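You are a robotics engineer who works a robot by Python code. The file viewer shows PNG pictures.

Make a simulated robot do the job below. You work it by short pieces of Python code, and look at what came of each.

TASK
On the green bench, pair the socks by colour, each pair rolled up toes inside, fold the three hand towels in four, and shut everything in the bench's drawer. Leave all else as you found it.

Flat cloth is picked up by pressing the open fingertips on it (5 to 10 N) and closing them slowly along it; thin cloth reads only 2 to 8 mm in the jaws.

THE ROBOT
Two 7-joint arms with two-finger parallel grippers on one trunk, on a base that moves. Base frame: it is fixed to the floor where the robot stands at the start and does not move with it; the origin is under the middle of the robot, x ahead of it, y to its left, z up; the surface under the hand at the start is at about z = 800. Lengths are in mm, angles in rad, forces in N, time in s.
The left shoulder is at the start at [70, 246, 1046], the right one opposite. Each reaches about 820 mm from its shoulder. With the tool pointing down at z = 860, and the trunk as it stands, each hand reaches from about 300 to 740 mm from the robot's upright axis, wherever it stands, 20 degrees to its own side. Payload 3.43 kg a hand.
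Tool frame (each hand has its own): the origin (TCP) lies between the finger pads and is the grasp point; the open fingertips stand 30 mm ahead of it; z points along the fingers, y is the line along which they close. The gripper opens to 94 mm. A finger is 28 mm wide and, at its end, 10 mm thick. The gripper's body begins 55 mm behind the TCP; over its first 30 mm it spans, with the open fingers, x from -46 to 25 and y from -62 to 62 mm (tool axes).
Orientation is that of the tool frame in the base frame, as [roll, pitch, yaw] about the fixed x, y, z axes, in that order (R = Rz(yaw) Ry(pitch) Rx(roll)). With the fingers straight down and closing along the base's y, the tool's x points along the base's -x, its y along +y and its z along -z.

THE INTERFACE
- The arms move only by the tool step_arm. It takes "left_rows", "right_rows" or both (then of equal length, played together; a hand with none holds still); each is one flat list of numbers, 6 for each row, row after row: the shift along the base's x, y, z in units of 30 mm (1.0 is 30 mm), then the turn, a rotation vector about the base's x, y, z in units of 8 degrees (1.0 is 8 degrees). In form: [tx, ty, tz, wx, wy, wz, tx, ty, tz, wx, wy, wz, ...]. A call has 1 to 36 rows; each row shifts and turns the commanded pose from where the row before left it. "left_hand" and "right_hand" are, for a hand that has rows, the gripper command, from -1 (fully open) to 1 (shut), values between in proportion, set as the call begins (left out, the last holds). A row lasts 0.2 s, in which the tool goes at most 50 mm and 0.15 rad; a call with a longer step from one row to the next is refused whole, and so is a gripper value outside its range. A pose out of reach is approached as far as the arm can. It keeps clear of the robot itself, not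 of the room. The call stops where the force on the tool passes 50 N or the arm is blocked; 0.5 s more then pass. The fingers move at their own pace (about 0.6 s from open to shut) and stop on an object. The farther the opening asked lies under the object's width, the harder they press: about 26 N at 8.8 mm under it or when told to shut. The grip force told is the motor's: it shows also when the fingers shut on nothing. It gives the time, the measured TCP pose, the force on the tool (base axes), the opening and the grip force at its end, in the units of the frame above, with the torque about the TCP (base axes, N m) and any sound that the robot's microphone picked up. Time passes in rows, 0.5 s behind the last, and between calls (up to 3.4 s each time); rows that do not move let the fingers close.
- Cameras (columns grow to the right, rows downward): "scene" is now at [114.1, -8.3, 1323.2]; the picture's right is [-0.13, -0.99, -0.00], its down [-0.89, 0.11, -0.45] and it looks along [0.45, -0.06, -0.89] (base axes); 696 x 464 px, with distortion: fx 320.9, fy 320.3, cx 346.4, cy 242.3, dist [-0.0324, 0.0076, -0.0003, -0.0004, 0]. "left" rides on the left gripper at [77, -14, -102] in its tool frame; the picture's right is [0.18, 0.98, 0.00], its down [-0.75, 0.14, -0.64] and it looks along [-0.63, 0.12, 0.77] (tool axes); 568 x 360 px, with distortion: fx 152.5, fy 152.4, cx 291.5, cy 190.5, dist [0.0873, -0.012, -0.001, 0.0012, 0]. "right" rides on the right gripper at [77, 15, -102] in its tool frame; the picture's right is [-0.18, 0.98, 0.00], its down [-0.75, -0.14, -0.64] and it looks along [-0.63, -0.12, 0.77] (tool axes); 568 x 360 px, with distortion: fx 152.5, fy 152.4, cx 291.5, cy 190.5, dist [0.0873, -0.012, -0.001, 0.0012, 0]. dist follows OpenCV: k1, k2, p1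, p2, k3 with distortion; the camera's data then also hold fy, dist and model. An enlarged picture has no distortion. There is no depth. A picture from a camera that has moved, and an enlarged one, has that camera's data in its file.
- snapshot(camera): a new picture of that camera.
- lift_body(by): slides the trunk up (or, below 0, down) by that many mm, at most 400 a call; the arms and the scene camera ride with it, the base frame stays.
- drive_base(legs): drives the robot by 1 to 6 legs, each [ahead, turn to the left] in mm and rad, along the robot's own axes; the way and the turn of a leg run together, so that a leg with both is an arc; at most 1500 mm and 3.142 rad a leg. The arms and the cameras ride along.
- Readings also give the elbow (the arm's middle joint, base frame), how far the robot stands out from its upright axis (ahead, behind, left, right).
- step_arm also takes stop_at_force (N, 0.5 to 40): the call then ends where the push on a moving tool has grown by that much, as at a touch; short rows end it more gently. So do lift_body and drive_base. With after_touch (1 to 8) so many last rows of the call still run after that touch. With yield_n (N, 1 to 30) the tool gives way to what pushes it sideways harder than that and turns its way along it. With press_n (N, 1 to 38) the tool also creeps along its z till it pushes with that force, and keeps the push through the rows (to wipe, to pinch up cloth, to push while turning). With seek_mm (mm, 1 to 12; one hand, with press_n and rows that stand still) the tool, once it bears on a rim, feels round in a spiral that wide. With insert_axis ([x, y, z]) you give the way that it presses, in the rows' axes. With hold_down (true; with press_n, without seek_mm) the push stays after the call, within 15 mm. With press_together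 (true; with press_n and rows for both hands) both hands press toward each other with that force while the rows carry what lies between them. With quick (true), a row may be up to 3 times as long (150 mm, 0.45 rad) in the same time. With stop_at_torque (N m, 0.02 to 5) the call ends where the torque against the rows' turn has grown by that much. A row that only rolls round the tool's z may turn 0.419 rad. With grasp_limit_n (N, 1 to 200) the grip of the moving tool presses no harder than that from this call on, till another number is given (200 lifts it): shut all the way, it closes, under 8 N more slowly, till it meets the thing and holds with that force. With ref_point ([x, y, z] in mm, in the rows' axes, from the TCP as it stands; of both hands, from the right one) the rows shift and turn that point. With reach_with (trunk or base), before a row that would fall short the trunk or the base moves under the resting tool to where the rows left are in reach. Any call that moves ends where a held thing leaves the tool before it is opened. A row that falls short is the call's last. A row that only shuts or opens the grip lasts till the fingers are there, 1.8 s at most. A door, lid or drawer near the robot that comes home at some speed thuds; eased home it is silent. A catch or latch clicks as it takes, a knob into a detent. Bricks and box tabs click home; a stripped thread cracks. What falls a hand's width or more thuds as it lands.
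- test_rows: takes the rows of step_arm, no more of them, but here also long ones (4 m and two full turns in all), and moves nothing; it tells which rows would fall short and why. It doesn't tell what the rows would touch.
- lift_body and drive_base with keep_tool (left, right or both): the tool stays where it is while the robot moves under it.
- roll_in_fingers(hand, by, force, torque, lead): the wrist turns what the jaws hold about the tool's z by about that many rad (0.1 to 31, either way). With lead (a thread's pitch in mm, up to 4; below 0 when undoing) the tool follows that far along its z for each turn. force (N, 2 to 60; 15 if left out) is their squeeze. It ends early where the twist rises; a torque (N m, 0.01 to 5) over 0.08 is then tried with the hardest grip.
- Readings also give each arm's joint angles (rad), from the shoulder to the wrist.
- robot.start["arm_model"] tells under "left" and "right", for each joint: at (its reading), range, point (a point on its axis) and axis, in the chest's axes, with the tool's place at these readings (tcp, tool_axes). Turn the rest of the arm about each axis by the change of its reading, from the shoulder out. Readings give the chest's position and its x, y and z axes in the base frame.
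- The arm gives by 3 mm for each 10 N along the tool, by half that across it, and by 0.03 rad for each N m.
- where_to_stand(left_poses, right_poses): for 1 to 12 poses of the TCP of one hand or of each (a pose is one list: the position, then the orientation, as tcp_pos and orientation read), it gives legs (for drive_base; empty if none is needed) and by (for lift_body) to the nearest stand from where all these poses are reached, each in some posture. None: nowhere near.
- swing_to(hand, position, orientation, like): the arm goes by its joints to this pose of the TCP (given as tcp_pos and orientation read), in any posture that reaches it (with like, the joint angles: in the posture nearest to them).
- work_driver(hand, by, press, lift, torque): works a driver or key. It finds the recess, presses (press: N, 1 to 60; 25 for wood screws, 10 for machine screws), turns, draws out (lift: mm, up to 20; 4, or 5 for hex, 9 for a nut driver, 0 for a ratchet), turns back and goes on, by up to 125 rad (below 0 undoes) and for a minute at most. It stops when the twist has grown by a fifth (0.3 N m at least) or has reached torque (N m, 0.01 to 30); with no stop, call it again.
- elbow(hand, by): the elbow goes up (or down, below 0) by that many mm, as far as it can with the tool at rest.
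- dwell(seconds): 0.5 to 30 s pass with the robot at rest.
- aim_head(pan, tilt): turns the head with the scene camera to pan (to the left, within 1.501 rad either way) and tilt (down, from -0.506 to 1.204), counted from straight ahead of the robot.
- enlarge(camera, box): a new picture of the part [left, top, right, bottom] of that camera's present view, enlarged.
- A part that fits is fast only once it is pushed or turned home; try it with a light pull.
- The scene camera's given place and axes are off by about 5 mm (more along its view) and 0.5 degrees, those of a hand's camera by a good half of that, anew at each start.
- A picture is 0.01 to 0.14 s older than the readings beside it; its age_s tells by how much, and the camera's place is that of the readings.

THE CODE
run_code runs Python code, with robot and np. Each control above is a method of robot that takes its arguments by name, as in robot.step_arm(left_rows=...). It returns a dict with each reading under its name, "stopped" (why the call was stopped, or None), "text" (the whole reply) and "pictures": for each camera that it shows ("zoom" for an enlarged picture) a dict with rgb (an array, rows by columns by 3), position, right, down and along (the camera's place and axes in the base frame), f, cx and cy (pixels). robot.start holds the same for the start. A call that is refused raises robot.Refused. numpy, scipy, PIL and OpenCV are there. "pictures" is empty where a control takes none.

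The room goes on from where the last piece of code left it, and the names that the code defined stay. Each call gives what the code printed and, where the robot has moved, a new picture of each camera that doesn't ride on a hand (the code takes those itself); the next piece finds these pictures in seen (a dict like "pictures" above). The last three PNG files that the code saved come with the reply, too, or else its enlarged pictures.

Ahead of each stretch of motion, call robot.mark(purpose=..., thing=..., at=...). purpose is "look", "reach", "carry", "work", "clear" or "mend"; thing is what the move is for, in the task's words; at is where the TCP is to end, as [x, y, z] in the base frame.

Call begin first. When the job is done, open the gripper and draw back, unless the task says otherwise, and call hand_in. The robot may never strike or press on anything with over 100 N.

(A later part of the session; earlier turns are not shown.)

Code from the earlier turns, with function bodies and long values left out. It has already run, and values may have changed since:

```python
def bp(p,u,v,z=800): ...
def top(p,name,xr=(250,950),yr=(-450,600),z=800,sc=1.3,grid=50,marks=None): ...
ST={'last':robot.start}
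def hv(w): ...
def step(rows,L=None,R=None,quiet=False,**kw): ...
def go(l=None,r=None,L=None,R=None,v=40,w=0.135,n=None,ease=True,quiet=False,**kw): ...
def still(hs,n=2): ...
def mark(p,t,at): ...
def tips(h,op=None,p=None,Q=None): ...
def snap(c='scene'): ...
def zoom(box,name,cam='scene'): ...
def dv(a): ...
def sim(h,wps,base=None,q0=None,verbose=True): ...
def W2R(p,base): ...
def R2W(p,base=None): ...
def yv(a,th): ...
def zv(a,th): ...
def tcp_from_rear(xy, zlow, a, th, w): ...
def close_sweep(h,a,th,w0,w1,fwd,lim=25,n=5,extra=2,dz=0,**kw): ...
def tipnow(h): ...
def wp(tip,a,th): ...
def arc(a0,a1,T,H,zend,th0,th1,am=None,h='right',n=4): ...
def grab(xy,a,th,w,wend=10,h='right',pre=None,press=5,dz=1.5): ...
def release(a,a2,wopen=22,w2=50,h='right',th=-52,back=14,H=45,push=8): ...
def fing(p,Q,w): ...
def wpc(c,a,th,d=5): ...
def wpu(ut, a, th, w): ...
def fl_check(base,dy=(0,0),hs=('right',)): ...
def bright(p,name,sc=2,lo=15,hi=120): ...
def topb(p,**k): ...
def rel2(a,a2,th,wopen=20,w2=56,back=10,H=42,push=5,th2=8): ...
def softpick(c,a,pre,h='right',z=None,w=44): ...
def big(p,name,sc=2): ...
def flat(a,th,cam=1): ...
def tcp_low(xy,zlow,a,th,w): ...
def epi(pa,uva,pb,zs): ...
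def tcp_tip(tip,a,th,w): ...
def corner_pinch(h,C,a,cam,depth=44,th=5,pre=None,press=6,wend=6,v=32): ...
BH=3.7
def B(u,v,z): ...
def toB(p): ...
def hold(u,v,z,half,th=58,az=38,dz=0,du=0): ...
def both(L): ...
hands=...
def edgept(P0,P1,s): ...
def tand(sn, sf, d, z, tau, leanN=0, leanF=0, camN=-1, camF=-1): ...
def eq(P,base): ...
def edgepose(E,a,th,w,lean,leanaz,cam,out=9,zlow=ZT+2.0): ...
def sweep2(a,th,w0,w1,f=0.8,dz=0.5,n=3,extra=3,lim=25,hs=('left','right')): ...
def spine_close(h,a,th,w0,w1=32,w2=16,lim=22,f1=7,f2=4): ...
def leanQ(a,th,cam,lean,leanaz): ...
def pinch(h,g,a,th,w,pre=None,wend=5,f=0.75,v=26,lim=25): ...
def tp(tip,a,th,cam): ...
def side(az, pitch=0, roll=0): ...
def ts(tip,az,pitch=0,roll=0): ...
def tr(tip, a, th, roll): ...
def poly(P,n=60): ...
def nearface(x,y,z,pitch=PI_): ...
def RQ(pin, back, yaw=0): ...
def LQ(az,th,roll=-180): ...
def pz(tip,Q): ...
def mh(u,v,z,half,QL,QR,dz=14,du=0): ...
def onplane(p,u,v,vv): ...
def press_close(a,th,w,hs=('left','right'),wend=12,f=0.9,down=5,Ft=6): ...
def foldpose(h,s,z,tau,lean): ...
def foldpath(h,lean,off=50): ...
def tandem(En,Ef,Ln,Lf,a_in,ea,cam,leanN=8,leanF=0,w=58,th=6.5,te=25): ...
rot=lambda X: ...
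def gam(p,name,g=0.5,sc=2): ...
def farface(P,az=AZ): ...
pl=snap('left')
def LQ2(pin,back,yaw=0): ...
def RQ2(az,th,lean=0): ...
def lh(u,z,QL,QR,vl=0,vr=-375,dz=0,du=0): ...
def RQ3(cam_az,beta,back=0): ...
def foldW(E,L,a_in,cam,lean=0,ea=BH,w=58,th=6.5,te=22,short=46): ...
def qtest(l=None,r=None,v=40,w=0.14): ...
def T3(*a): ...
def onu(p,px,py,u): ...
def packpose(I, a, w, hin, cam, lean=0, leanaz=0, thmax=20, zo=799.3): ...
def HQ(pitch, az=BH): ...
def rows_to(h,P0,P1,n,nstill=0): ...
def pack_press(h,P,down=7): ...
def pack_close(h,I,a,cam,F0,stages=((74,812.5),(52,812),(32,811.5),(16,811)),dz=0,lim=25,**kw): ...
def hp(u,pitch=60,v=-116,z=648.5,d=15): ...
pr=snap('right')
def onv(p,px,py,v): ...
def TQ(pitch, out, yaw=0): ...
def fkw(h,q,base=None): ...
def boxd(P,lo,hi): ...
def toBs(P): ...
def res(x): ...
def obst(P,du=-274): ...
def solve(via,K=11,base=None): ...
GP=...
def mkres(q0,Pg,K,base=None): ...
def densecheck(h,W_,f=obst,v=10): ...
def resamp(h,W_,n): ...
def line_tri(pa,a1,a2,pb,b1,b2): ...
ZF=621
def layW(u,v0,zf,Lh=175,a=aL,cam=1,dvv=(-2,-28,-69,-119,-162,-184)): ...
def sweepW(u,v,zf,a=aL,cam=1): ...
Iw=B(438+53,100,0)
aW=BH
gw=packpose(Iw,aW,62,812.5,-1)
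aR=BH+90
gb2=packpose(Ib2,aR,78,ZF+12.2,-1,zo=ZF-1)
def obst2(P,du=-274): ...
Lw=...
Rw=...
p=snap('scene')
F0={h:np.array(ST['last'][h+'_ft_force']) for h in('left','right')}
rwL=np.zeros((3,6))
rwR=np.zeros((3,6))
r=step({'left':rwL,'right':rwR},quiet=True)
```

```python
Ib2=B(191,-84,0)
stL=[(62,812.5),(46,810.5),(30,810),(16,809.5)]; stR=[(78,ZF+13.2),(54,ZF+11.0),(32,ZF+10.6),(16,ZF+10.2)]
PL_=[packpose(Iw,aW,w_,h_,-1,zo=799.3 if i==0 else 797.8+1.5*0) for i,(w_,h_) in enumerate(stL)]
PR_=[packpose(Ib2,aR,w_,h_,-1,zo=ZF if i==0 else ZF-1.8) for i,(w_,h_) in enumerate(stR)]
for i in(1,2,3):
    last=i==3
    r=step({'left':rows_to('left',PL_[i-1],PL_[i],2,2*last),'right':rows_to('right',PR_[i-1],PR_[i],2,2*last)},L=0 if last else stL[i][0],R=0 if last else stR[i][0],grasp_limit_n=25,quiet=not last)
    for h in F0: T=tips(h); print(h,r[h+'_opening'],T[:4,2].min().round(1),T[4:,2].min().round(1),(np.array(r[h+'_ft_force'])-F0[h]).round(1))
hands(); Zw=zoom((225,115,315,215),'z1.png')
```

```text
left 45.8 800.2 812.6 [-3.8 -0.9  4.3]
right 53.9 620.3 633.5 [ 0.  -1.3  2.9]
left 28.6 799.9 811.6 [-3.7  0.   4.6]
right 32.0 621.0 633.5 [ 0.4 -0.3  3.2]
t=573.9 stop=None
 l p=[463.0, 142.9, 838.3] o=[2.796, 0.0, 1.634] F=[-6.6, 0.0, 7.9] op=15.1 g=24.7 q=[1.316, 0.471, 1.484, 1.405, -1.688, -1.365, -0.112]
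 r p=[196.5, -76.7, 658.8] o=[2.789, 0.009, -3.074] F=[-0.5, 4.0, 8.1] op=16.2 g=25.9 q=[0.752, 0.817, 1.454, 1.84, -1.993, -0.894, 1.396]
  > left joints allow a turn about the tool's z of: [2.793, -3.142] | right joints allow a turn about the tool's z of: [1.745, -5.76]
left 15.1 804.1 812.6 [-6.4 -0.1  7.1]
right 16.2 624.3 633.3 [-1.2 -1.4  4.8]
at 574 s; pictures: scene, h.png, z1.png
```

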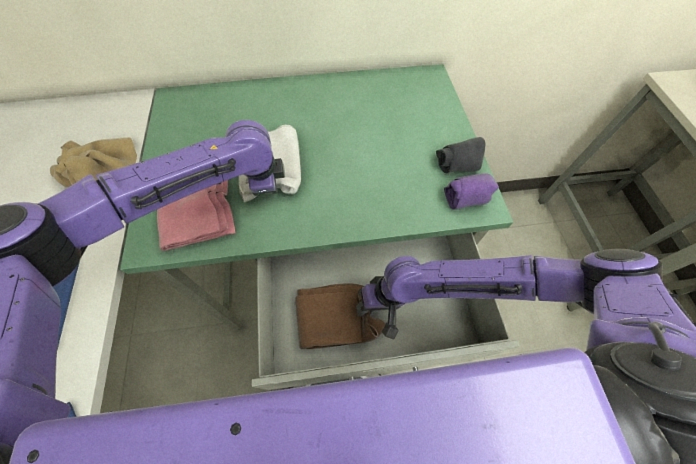

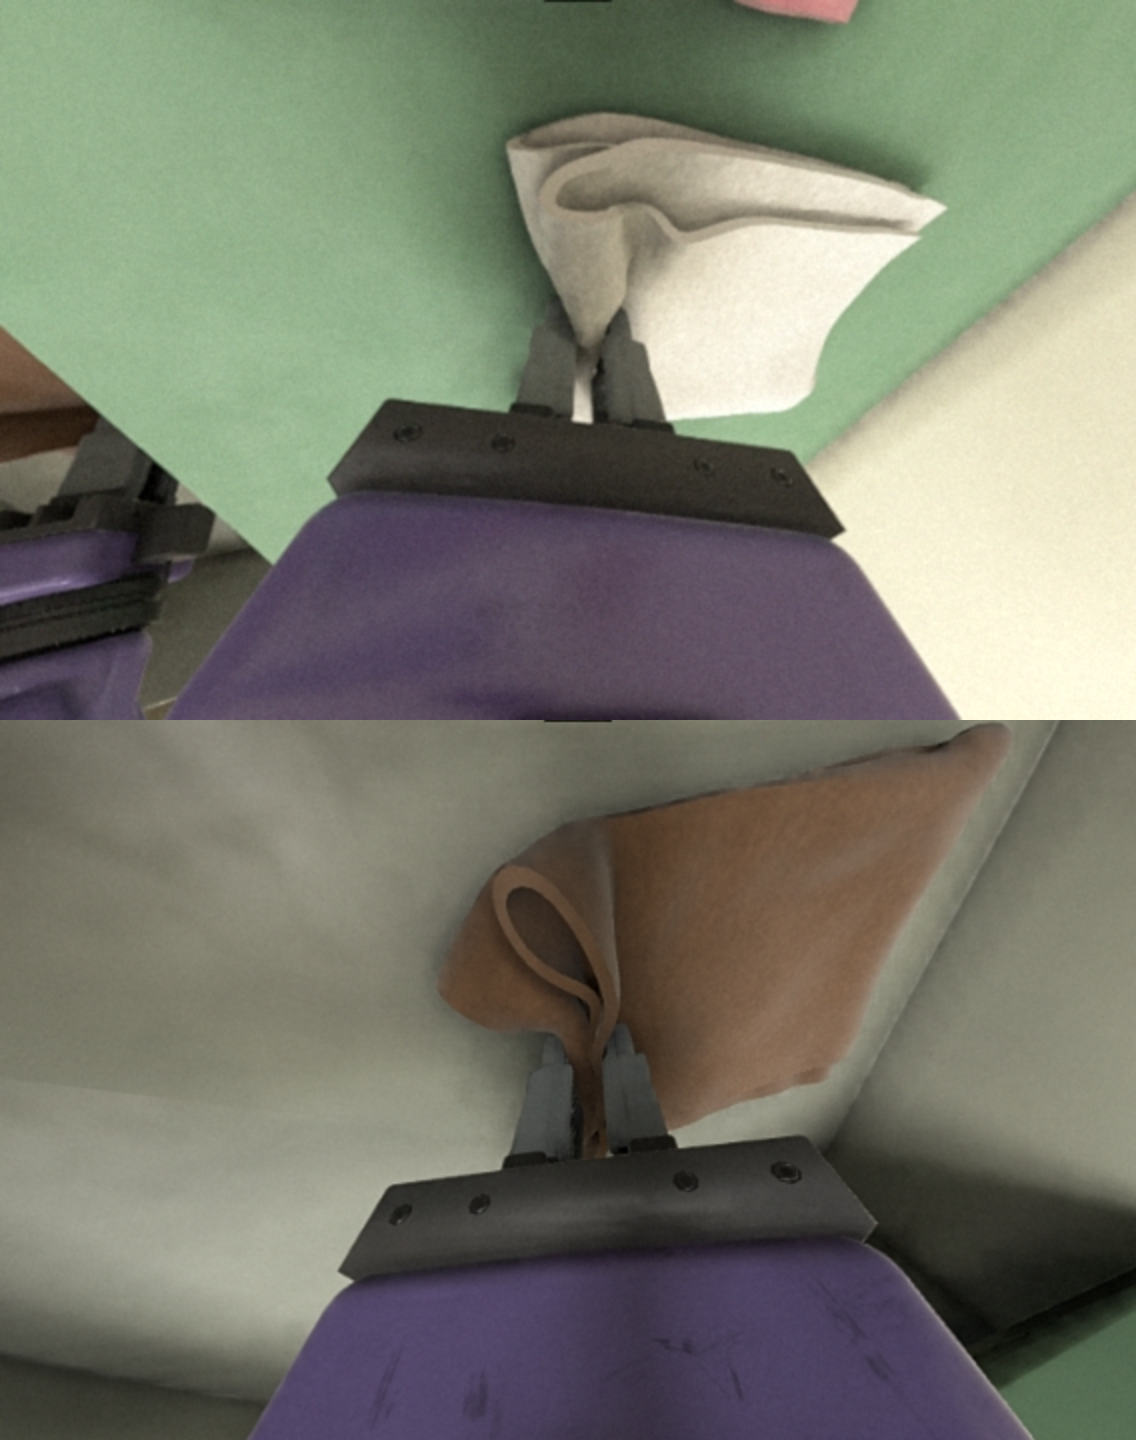

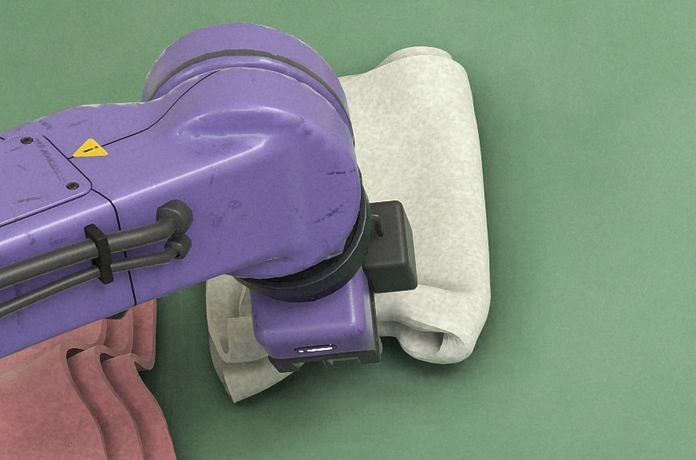

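```python
Lw=[pz(B(488,100,850),flat(aW,19,-1)),pz(B(505,100,905),flat(aW,18,-1))]
Rw=[pz(B(191,-86,668),flat(aR,17,-1)),pz(B(192,-62,720),flat(aR,12,-1))]
t=qtest(l=Lw,r=Rw); print(t)
if t.startswith('every'):
    mark('carry','white towel',B(200,110,830))
    r=go(l=Lw,r=Rw,v=16)
    p=snap('scene'); big(p,'s.png',2); hands()
```

```text
every row is in reach
t=576.1 stop=None
 l p=[491.6, 145.8, 930.0] o=[2.826, -0.004, 1.637] F=[-0.1, -0.1, -0.6] op=14.4 g=23.1 q=[1.471, 0.447, 1.543, 1.346, -1.45, -1.545, -0.157]
 r p=[196.3, -42.5, 747.2] o=[2.929, -0.01, -3.082] F=[0.7, 5.3, 2.9] op=15.9 g=24.9 q=[0.922, 0.752, 1.471, 2.054, -1.834, -1.335, 1.766]
  > left joints allow a turn about the tool's z of: [2.793, -3.142] | right joints allow a turn about the tool's z of: [1.222, -4.887]
at 576 s; pictures: scene, s.png, h.png
```

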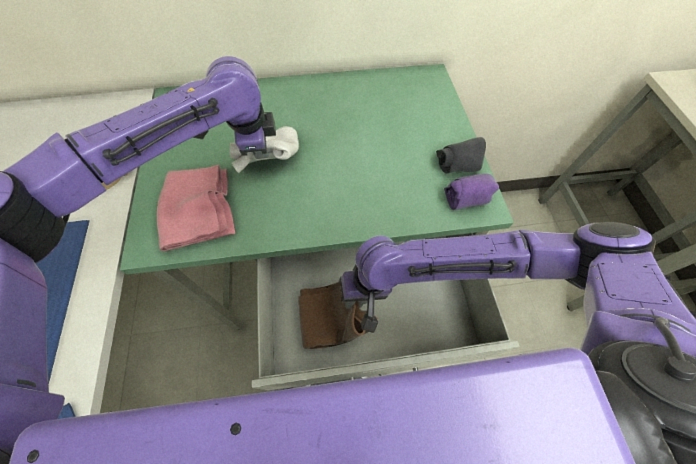

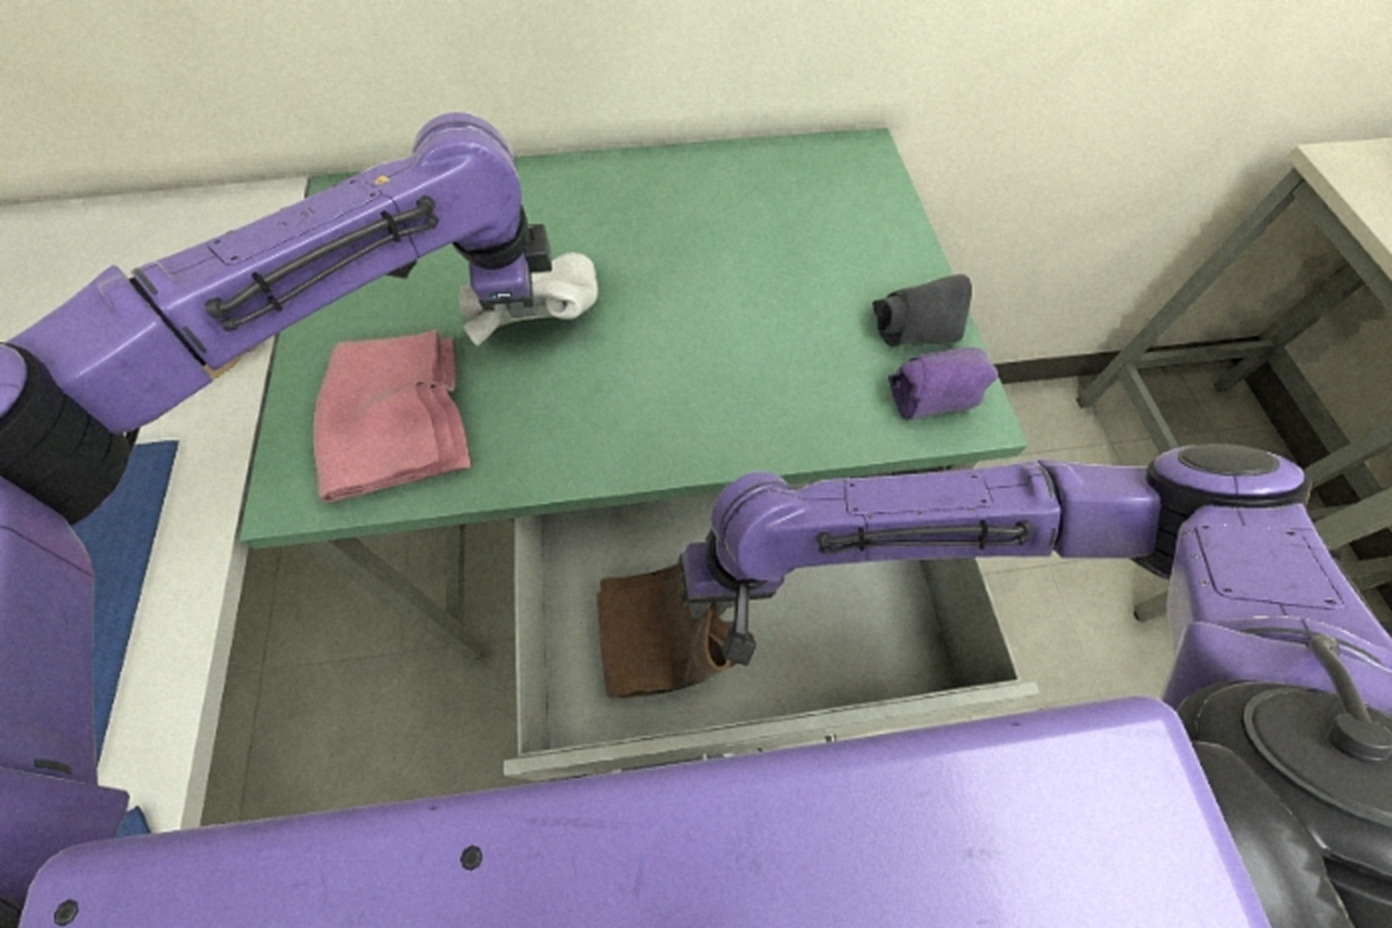

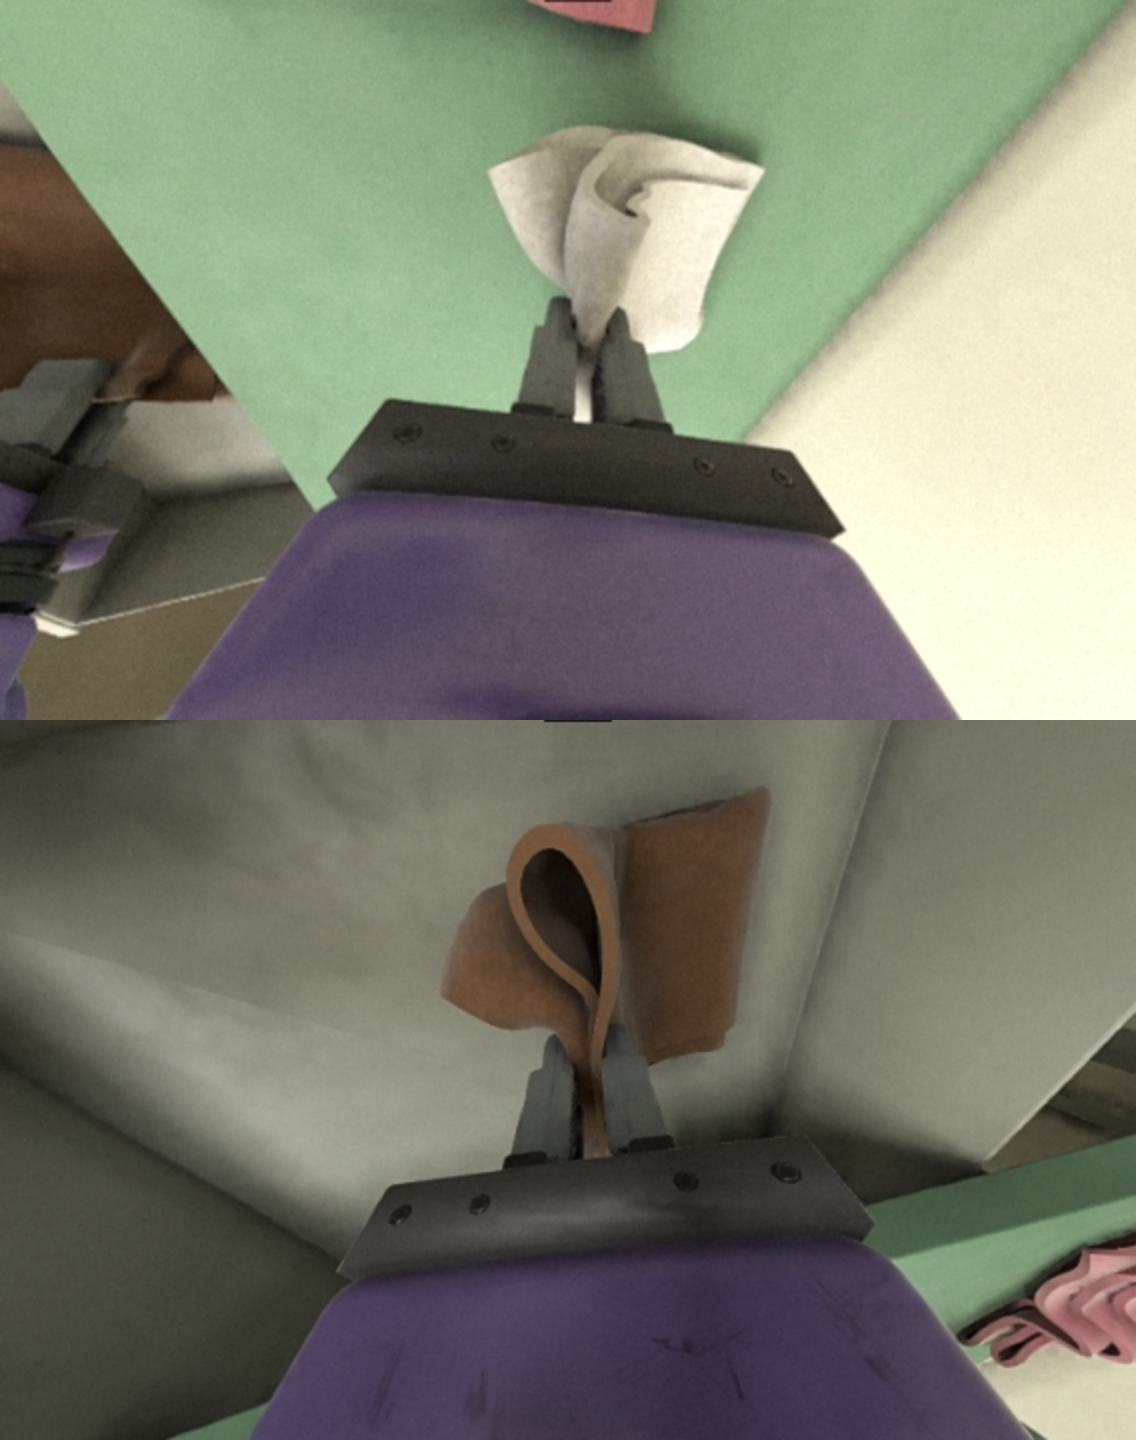

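```python
aW2=BH+90
Lw=[pz(B(520,100,965),flat(aW,16,-1)),pz(B(505,100,1020),flat(aW,14,-1)),pz(B(400,105,1035),flat(aW+30,12,-1)),pz(B(270,115,1020),flat(aW+72,10,-1)),pz(B(205,105,950),flat(aW2,10,-1))]
Rw=[pz(B(194,-45,775),flat(aR,8,-1)),pz(B(196,-75,818),flat(aR,4,-1)),pz(B(199,-180,828),flat(aR,2,-1)),pz(B(201,-295,824),flat(aR,1,-1)),pz(B(202,-330,815),flat(aR,0,-1))]
Ry=[pz(B(202,-330+d,ZF+z),flat(aR,t_,-1)) for d,z,t_ in zip((2,26,64,110,146,165),(172,146,110,72,44,32),(-2,-6,-11,-16,-20,-20))]
t=qtest(l=Lw,r=Rw); print(t, qtest(r=Rw+Ry))
if t.startswith('every'):
    mark('carry','brown towel',Ry[-1][0])
    r=go(l=Lw,r=Rw,v=22,w=0.12)
    p=snap('scene'); big(p,'s.png',2); hands()
```

```text
every row is in reach every row is in reach
t=581.1 stop=None
 l p=[198.1, 125.4, 979.1] o=[2.969, 0.003, -3.077] F=[-1.2, 3.1, -2.4] op=14.1 g=21.9 q=[2.063, 0.571, 1.136, 2.264, -0.846, -1.646, 2.063]
 r p=[223.6, -303.2, 844.9] o=[-3.138, 0.0, -3.077] F=[0.8, 5.3, 2.7] op=15.7 g=24.1 q=[1.189, 1.555, 1.487, 2.302, -1.48, -1.466, 1.22]
  > left joints allow a turn about the tool's z of: [5.76, -2.094] | right joints allow a turn about the tool's z of: [1.745, -4.189]
at 583 s; pictures: scene, s.png, h.png
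```

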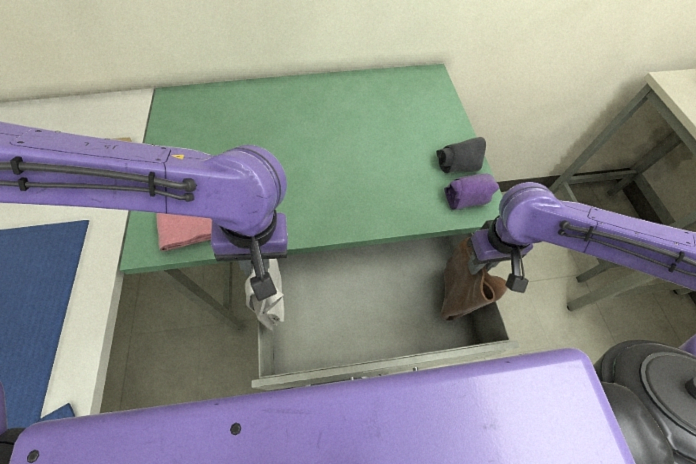

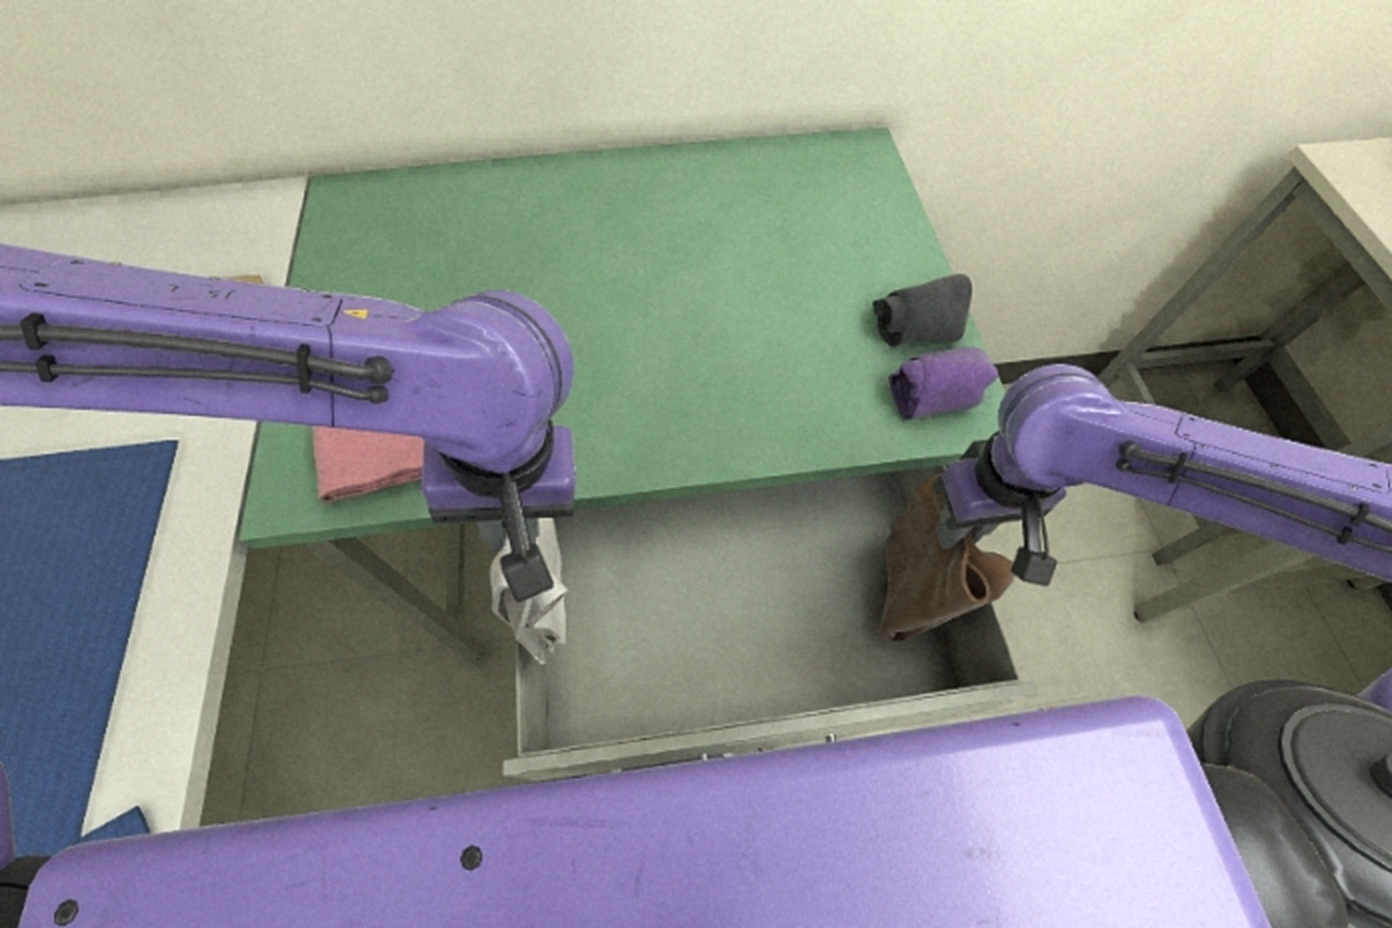

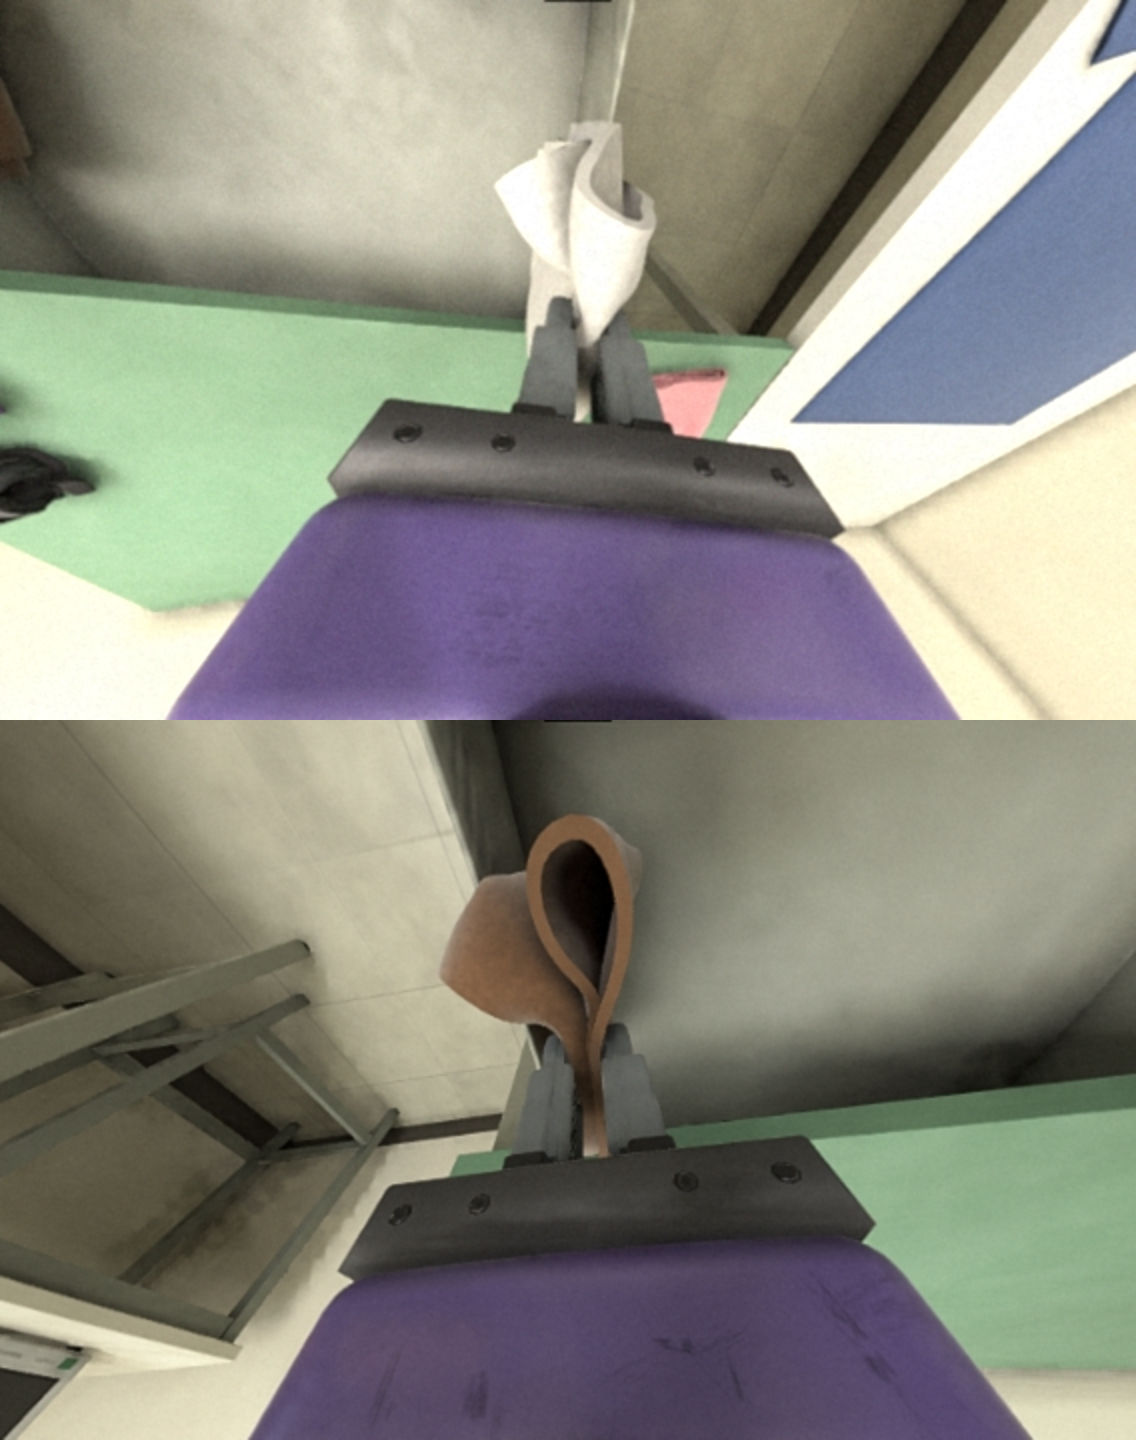

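```python
mark('mend','brown towel',Ry[-1][0])
r=go(r=Ry,v=16)
Za=zoom((350,255,490,365),'z1.png'); hands()
```

```text
t=587.5 stop=None
 r p=[211.0, -128.4, 681.4] o=[-2.794, 0.0, -3.07] F=[0.8, 5.4, 3.5] op=13.6 g=19.0 q=[0.911, 0.597, 1.342, 1.801, -1.77, -1.84, 2.002]
  > right joints allow a turn about the tool's z of: [1.047, -5.061]
at 588 s; pictures: scene, z1.png, h.png
```

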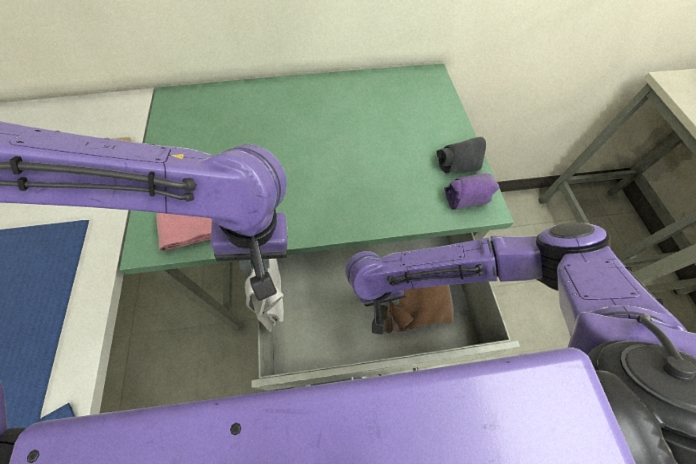

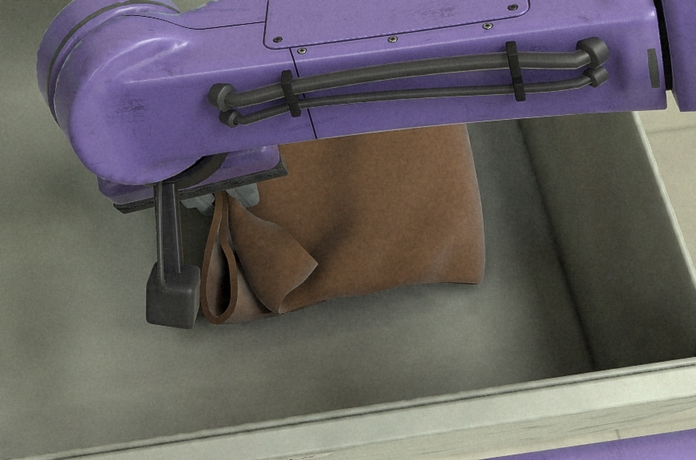

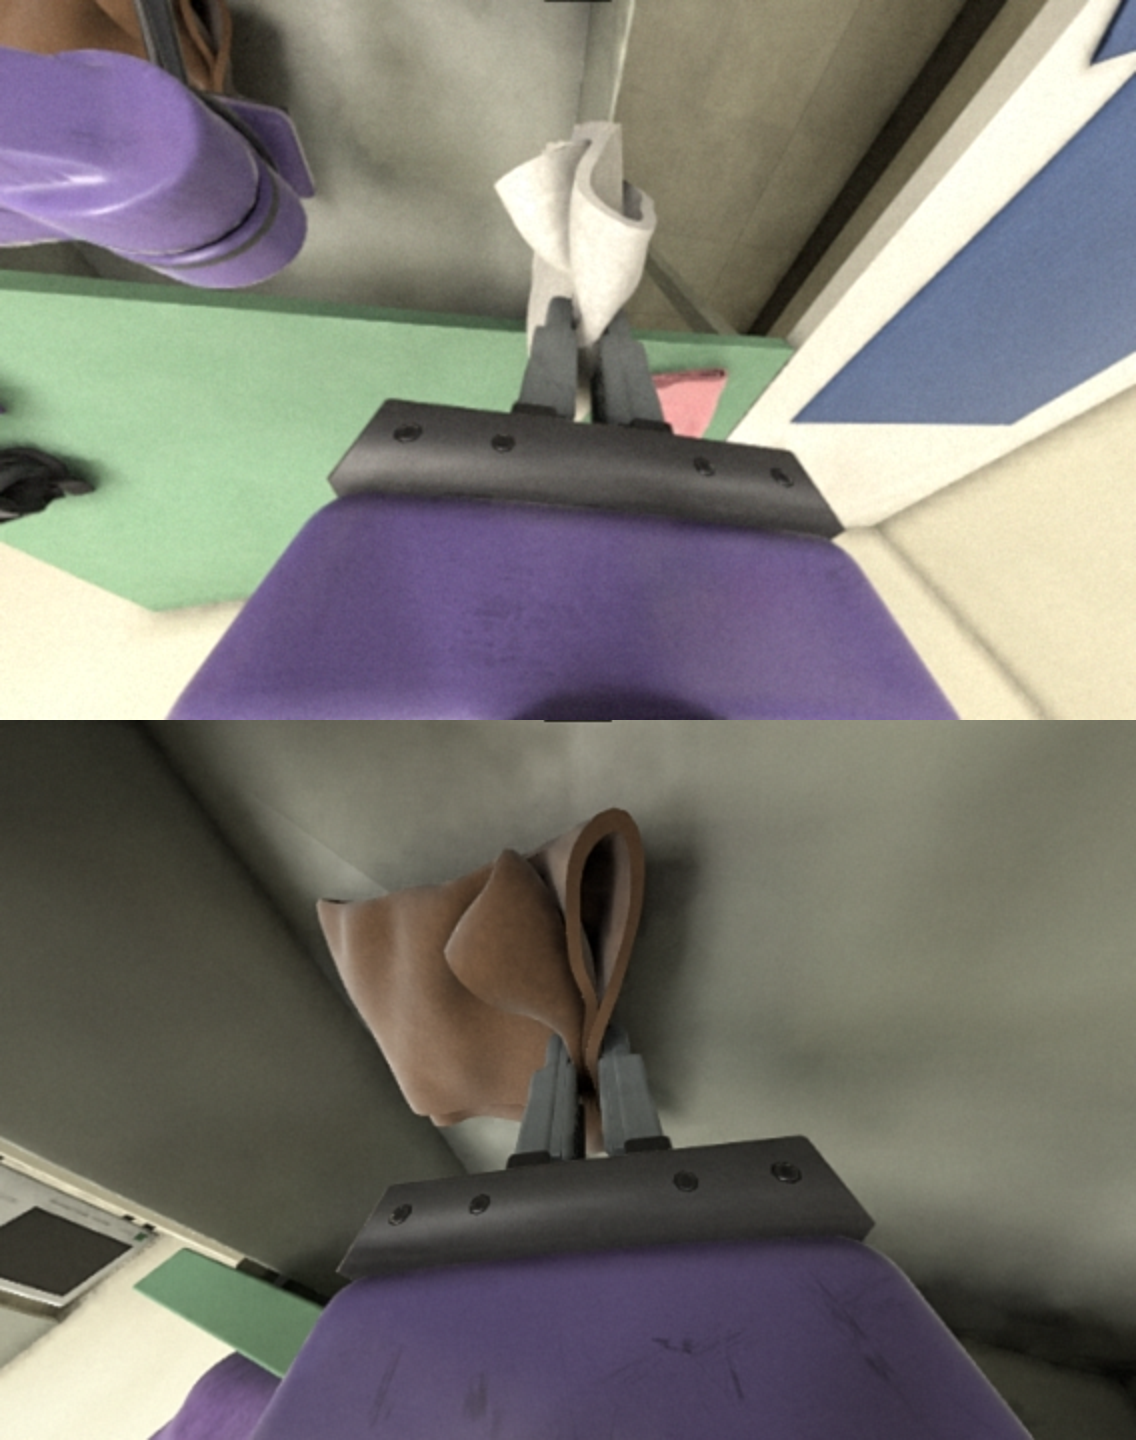

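```python
Ws=[pz(B(197,-141,ZF+32),flat(aR,-13,-1)),pz(B(184,-100,ZF+32),flat(aR,-3,-1)),pz(B(182,-86,ZF+45),flat(aR,3,-1)),pz(B(190,-96,ZF+100),flat(aR,4,-1))]
t=qtest(r=Ws); print(t)
if t.startswith('every'):
    mark('clear','brown towel',Ws[-1][0])
    step(still(('right',),2),R=32,quiet=True)
    r=go(r=Ws,v=12)
    Za=zoom((350,255,490,365),'z1.png'); hands(); top(pr,'t1.png',xr=(80,340),yr=(-340,-40),z=632,sc=3,grid=20)
```

```text
every row is in reach
t=591.6 stop=None
 r p=[195.7, -71.9, 751.3] o=[3.072, 0.003, -3.079] F=[0.3, 5.6, 3.1] op=31.6 g=0.1 q=[0.922, 0.771, 1.484, 2.091, -1.799, -1.536, 1.859]
  > right joints allow a turn about the tool's z of: [1.222, -4.887]
at 592 s; pictures: scene, z1.png, h.png, t1.png
```

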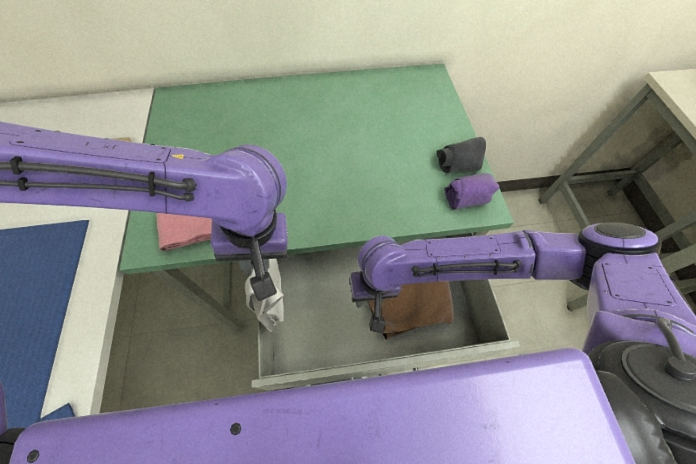

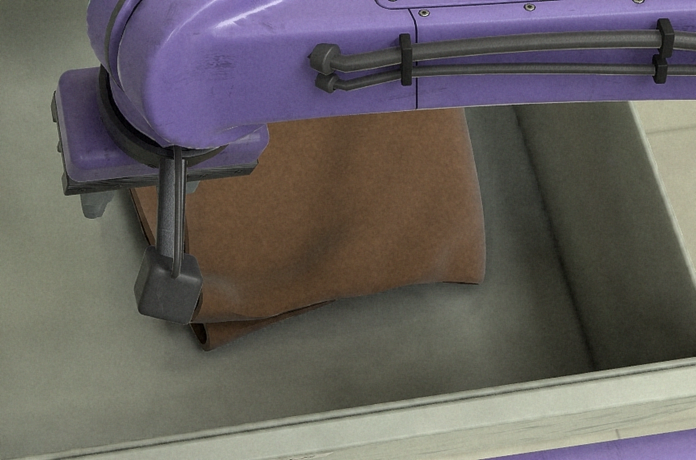

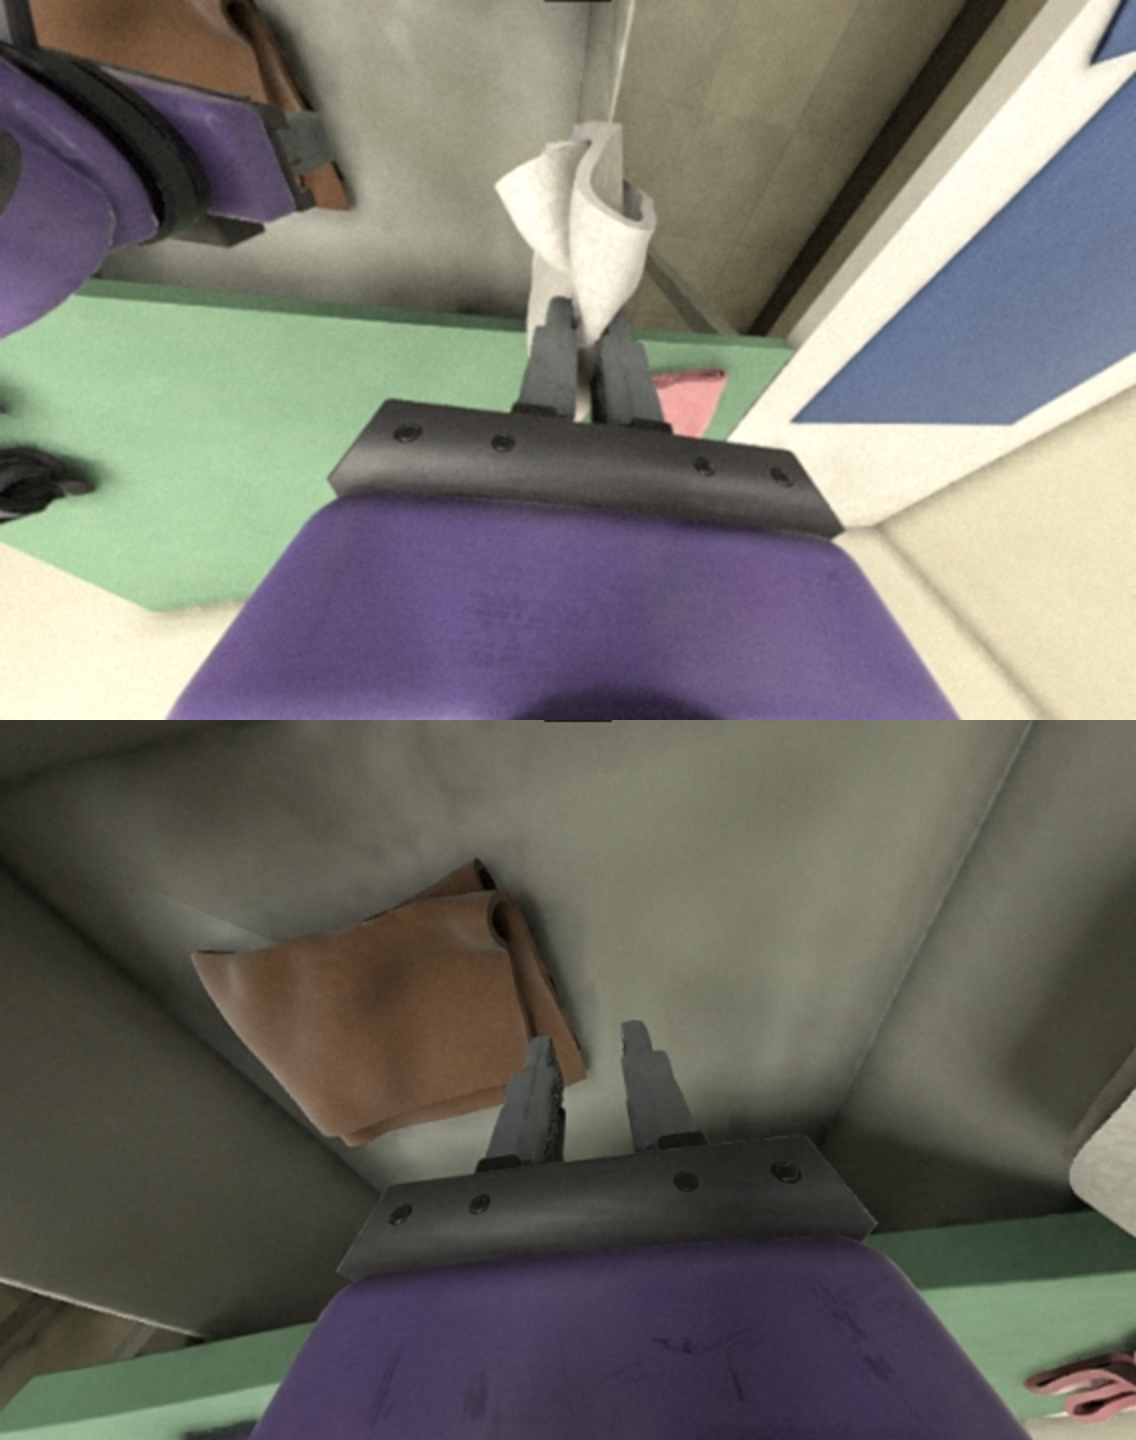

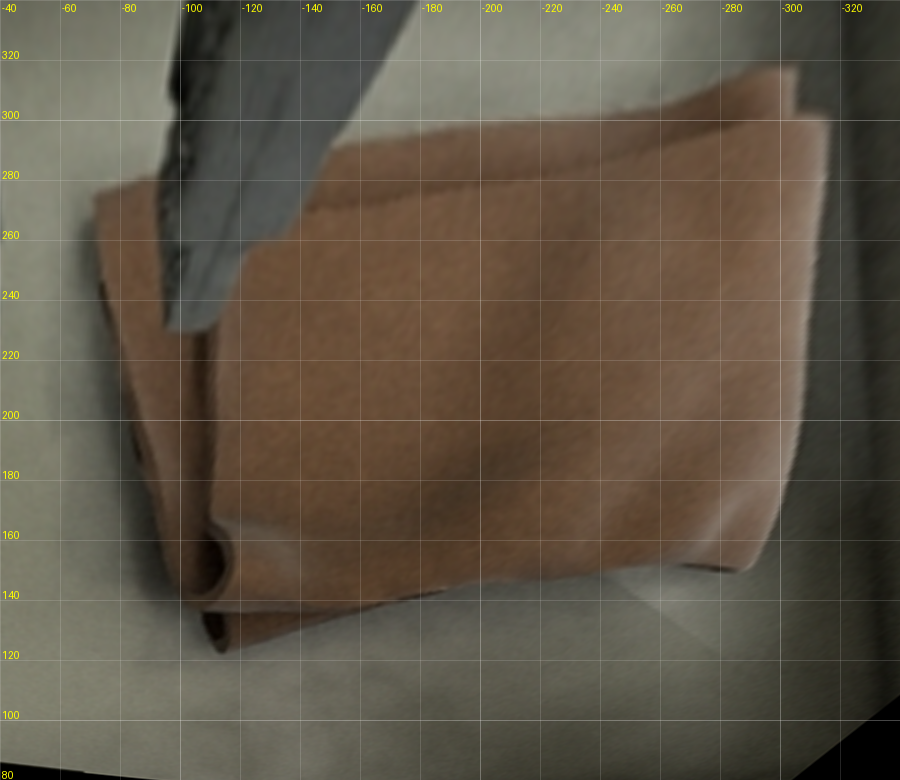

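```python
Zr=zoom((85,55,325,225),'z1.png','right'); Zl=zoom((60,0,200,120),'z2.png','left')
for nm,uv,z in[('L3 far corner',(585,1078),631),('L4 edge',(527,1030),637),('L4 edge',(512,960),637),('L4 hem',(505,1085),636),('L3 hem',(503,1105),631)]:
    print(nm,toB(bp(pr,uv[0]/2,(uv[1]-720)/2,z)).round(0))
```

```text
L3 far corner [ 271. -103.  631.]
L4 edge [ 213. -137.  637.]
L4 edge [ 164. -132.  637.]
L4 hem [ 258. -171.  636.]
L3 hem [ 283. -183.  631.]
at 592 s; pictures: z1.png, z2.png
```

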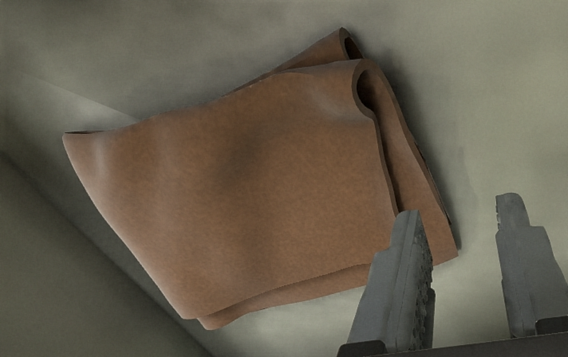

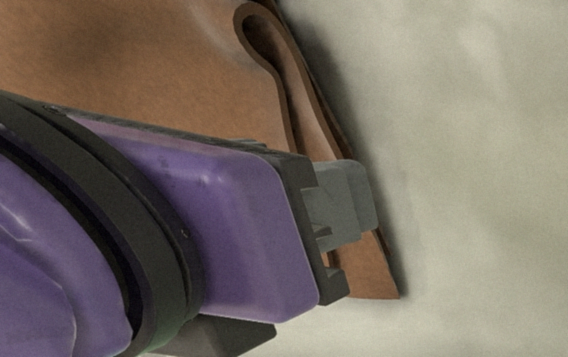

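```python
Qv=flat(aR,0,-1)
mark('work','brown towel',pz(B(230,-152,634),Qv)[0])
r=go(r=[pz(B(215,-160,700),flat(aR,1,-1)),pz(B(229,-187,662),Qv),pz(B(229,-187,643),Qv)],v=26,quiet=True)
F0=np.array(r['right_ft_force'])
r=step({'right':np.array([[0,0,-9/30,0,0,0],[0]*6])},quiet=True)
dF=np.array(r['right_ft_force'])-F0; print(tips('right')[:,2].min(),dF)
dz=np.clip((dF[2]-2.0)*0.3,-1.5,2)
rw=np.zeros((4,6)); rw[:,:3]=(32*dv(aR)+3*dv(BH))/4/30; rw[0,2]=dz/30
r=step({'right':rw},quiet=True); print(tips('right')[:,2].min(),np.array(r['right_ft_force'])-F0)
Zr=zoom((85,20,400,225),'z1.png','right'); Zl=zoom((0,0,200,130),'z2.png','left')
```

```text
635.1310077036799 [-0.4 -0.3  4.8]
635.3795635476072 [-0.3 -1.4  4. ]
at 596 s; pictures: scene, z1.png, z2.png
```

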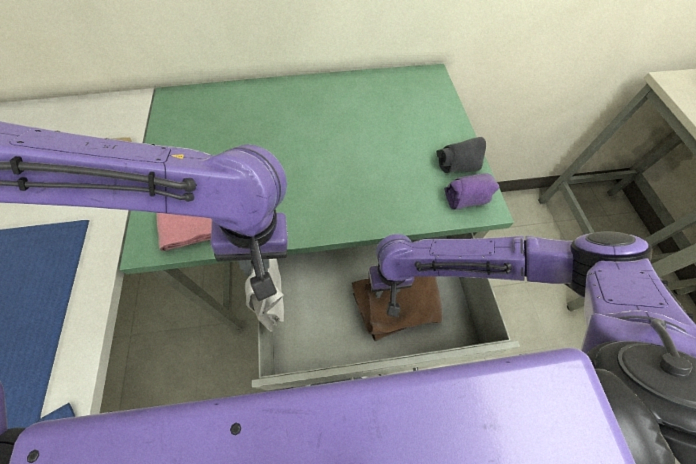

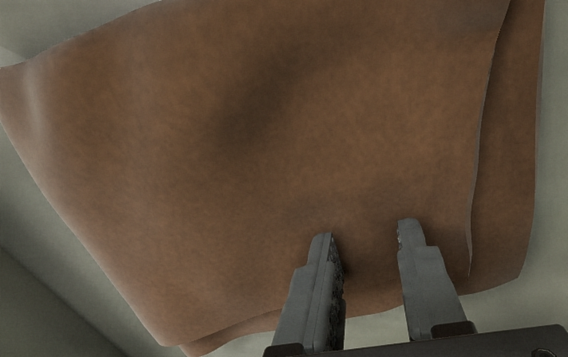

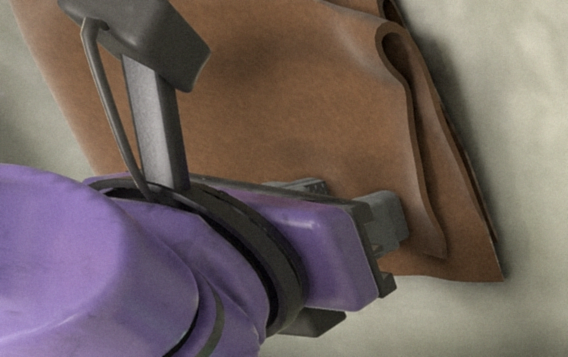

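```python
def lowpose(h,u,v,zlow,Q,op):
    P=pz(B(u,v,700),Q); g=P[0].copy(); g[2]+=zlow-tips(h,op,g,Q)[:,2].min(); return g,Q
tb=toB(tipnow('right')); print(tb)
Pa=lowpose('right',tb[0],tb[1],635,Qv,32)
Pm=lowpose('right',tb[0]+22,tb[1]-26,635,leanQ(aR,0,-1,7,BH),32)
Pb=lowpose('right',tb[0]+50,tb[1]-48,635,leanQ(aR,0,-1,15,BH),32)
print([obst2(P[0]+GP@P[1].T).min().round(0) for P in(Pa,Pm,Pb)])
wr=lambda P: np.array([P[0]-s*P[1][:,2] for s in(100,130,160,190)])
print([obst2(wr(P)).round(0) for P in(Pa,Pm,Pb)])
print(qtest(r=[Pm,Pb]))
```

```text
[ 231.73756144 -156.39186148  635.50025361]
[np.float64(27.0), np.float64(24.0), np.float64(12.0)]
[array([73., 73., 77., 91.]), array([67., 71., 78., 95.]), array([57., 65., 75., 95.])]
every row is in reach
at 596 s; pictures: scene
```

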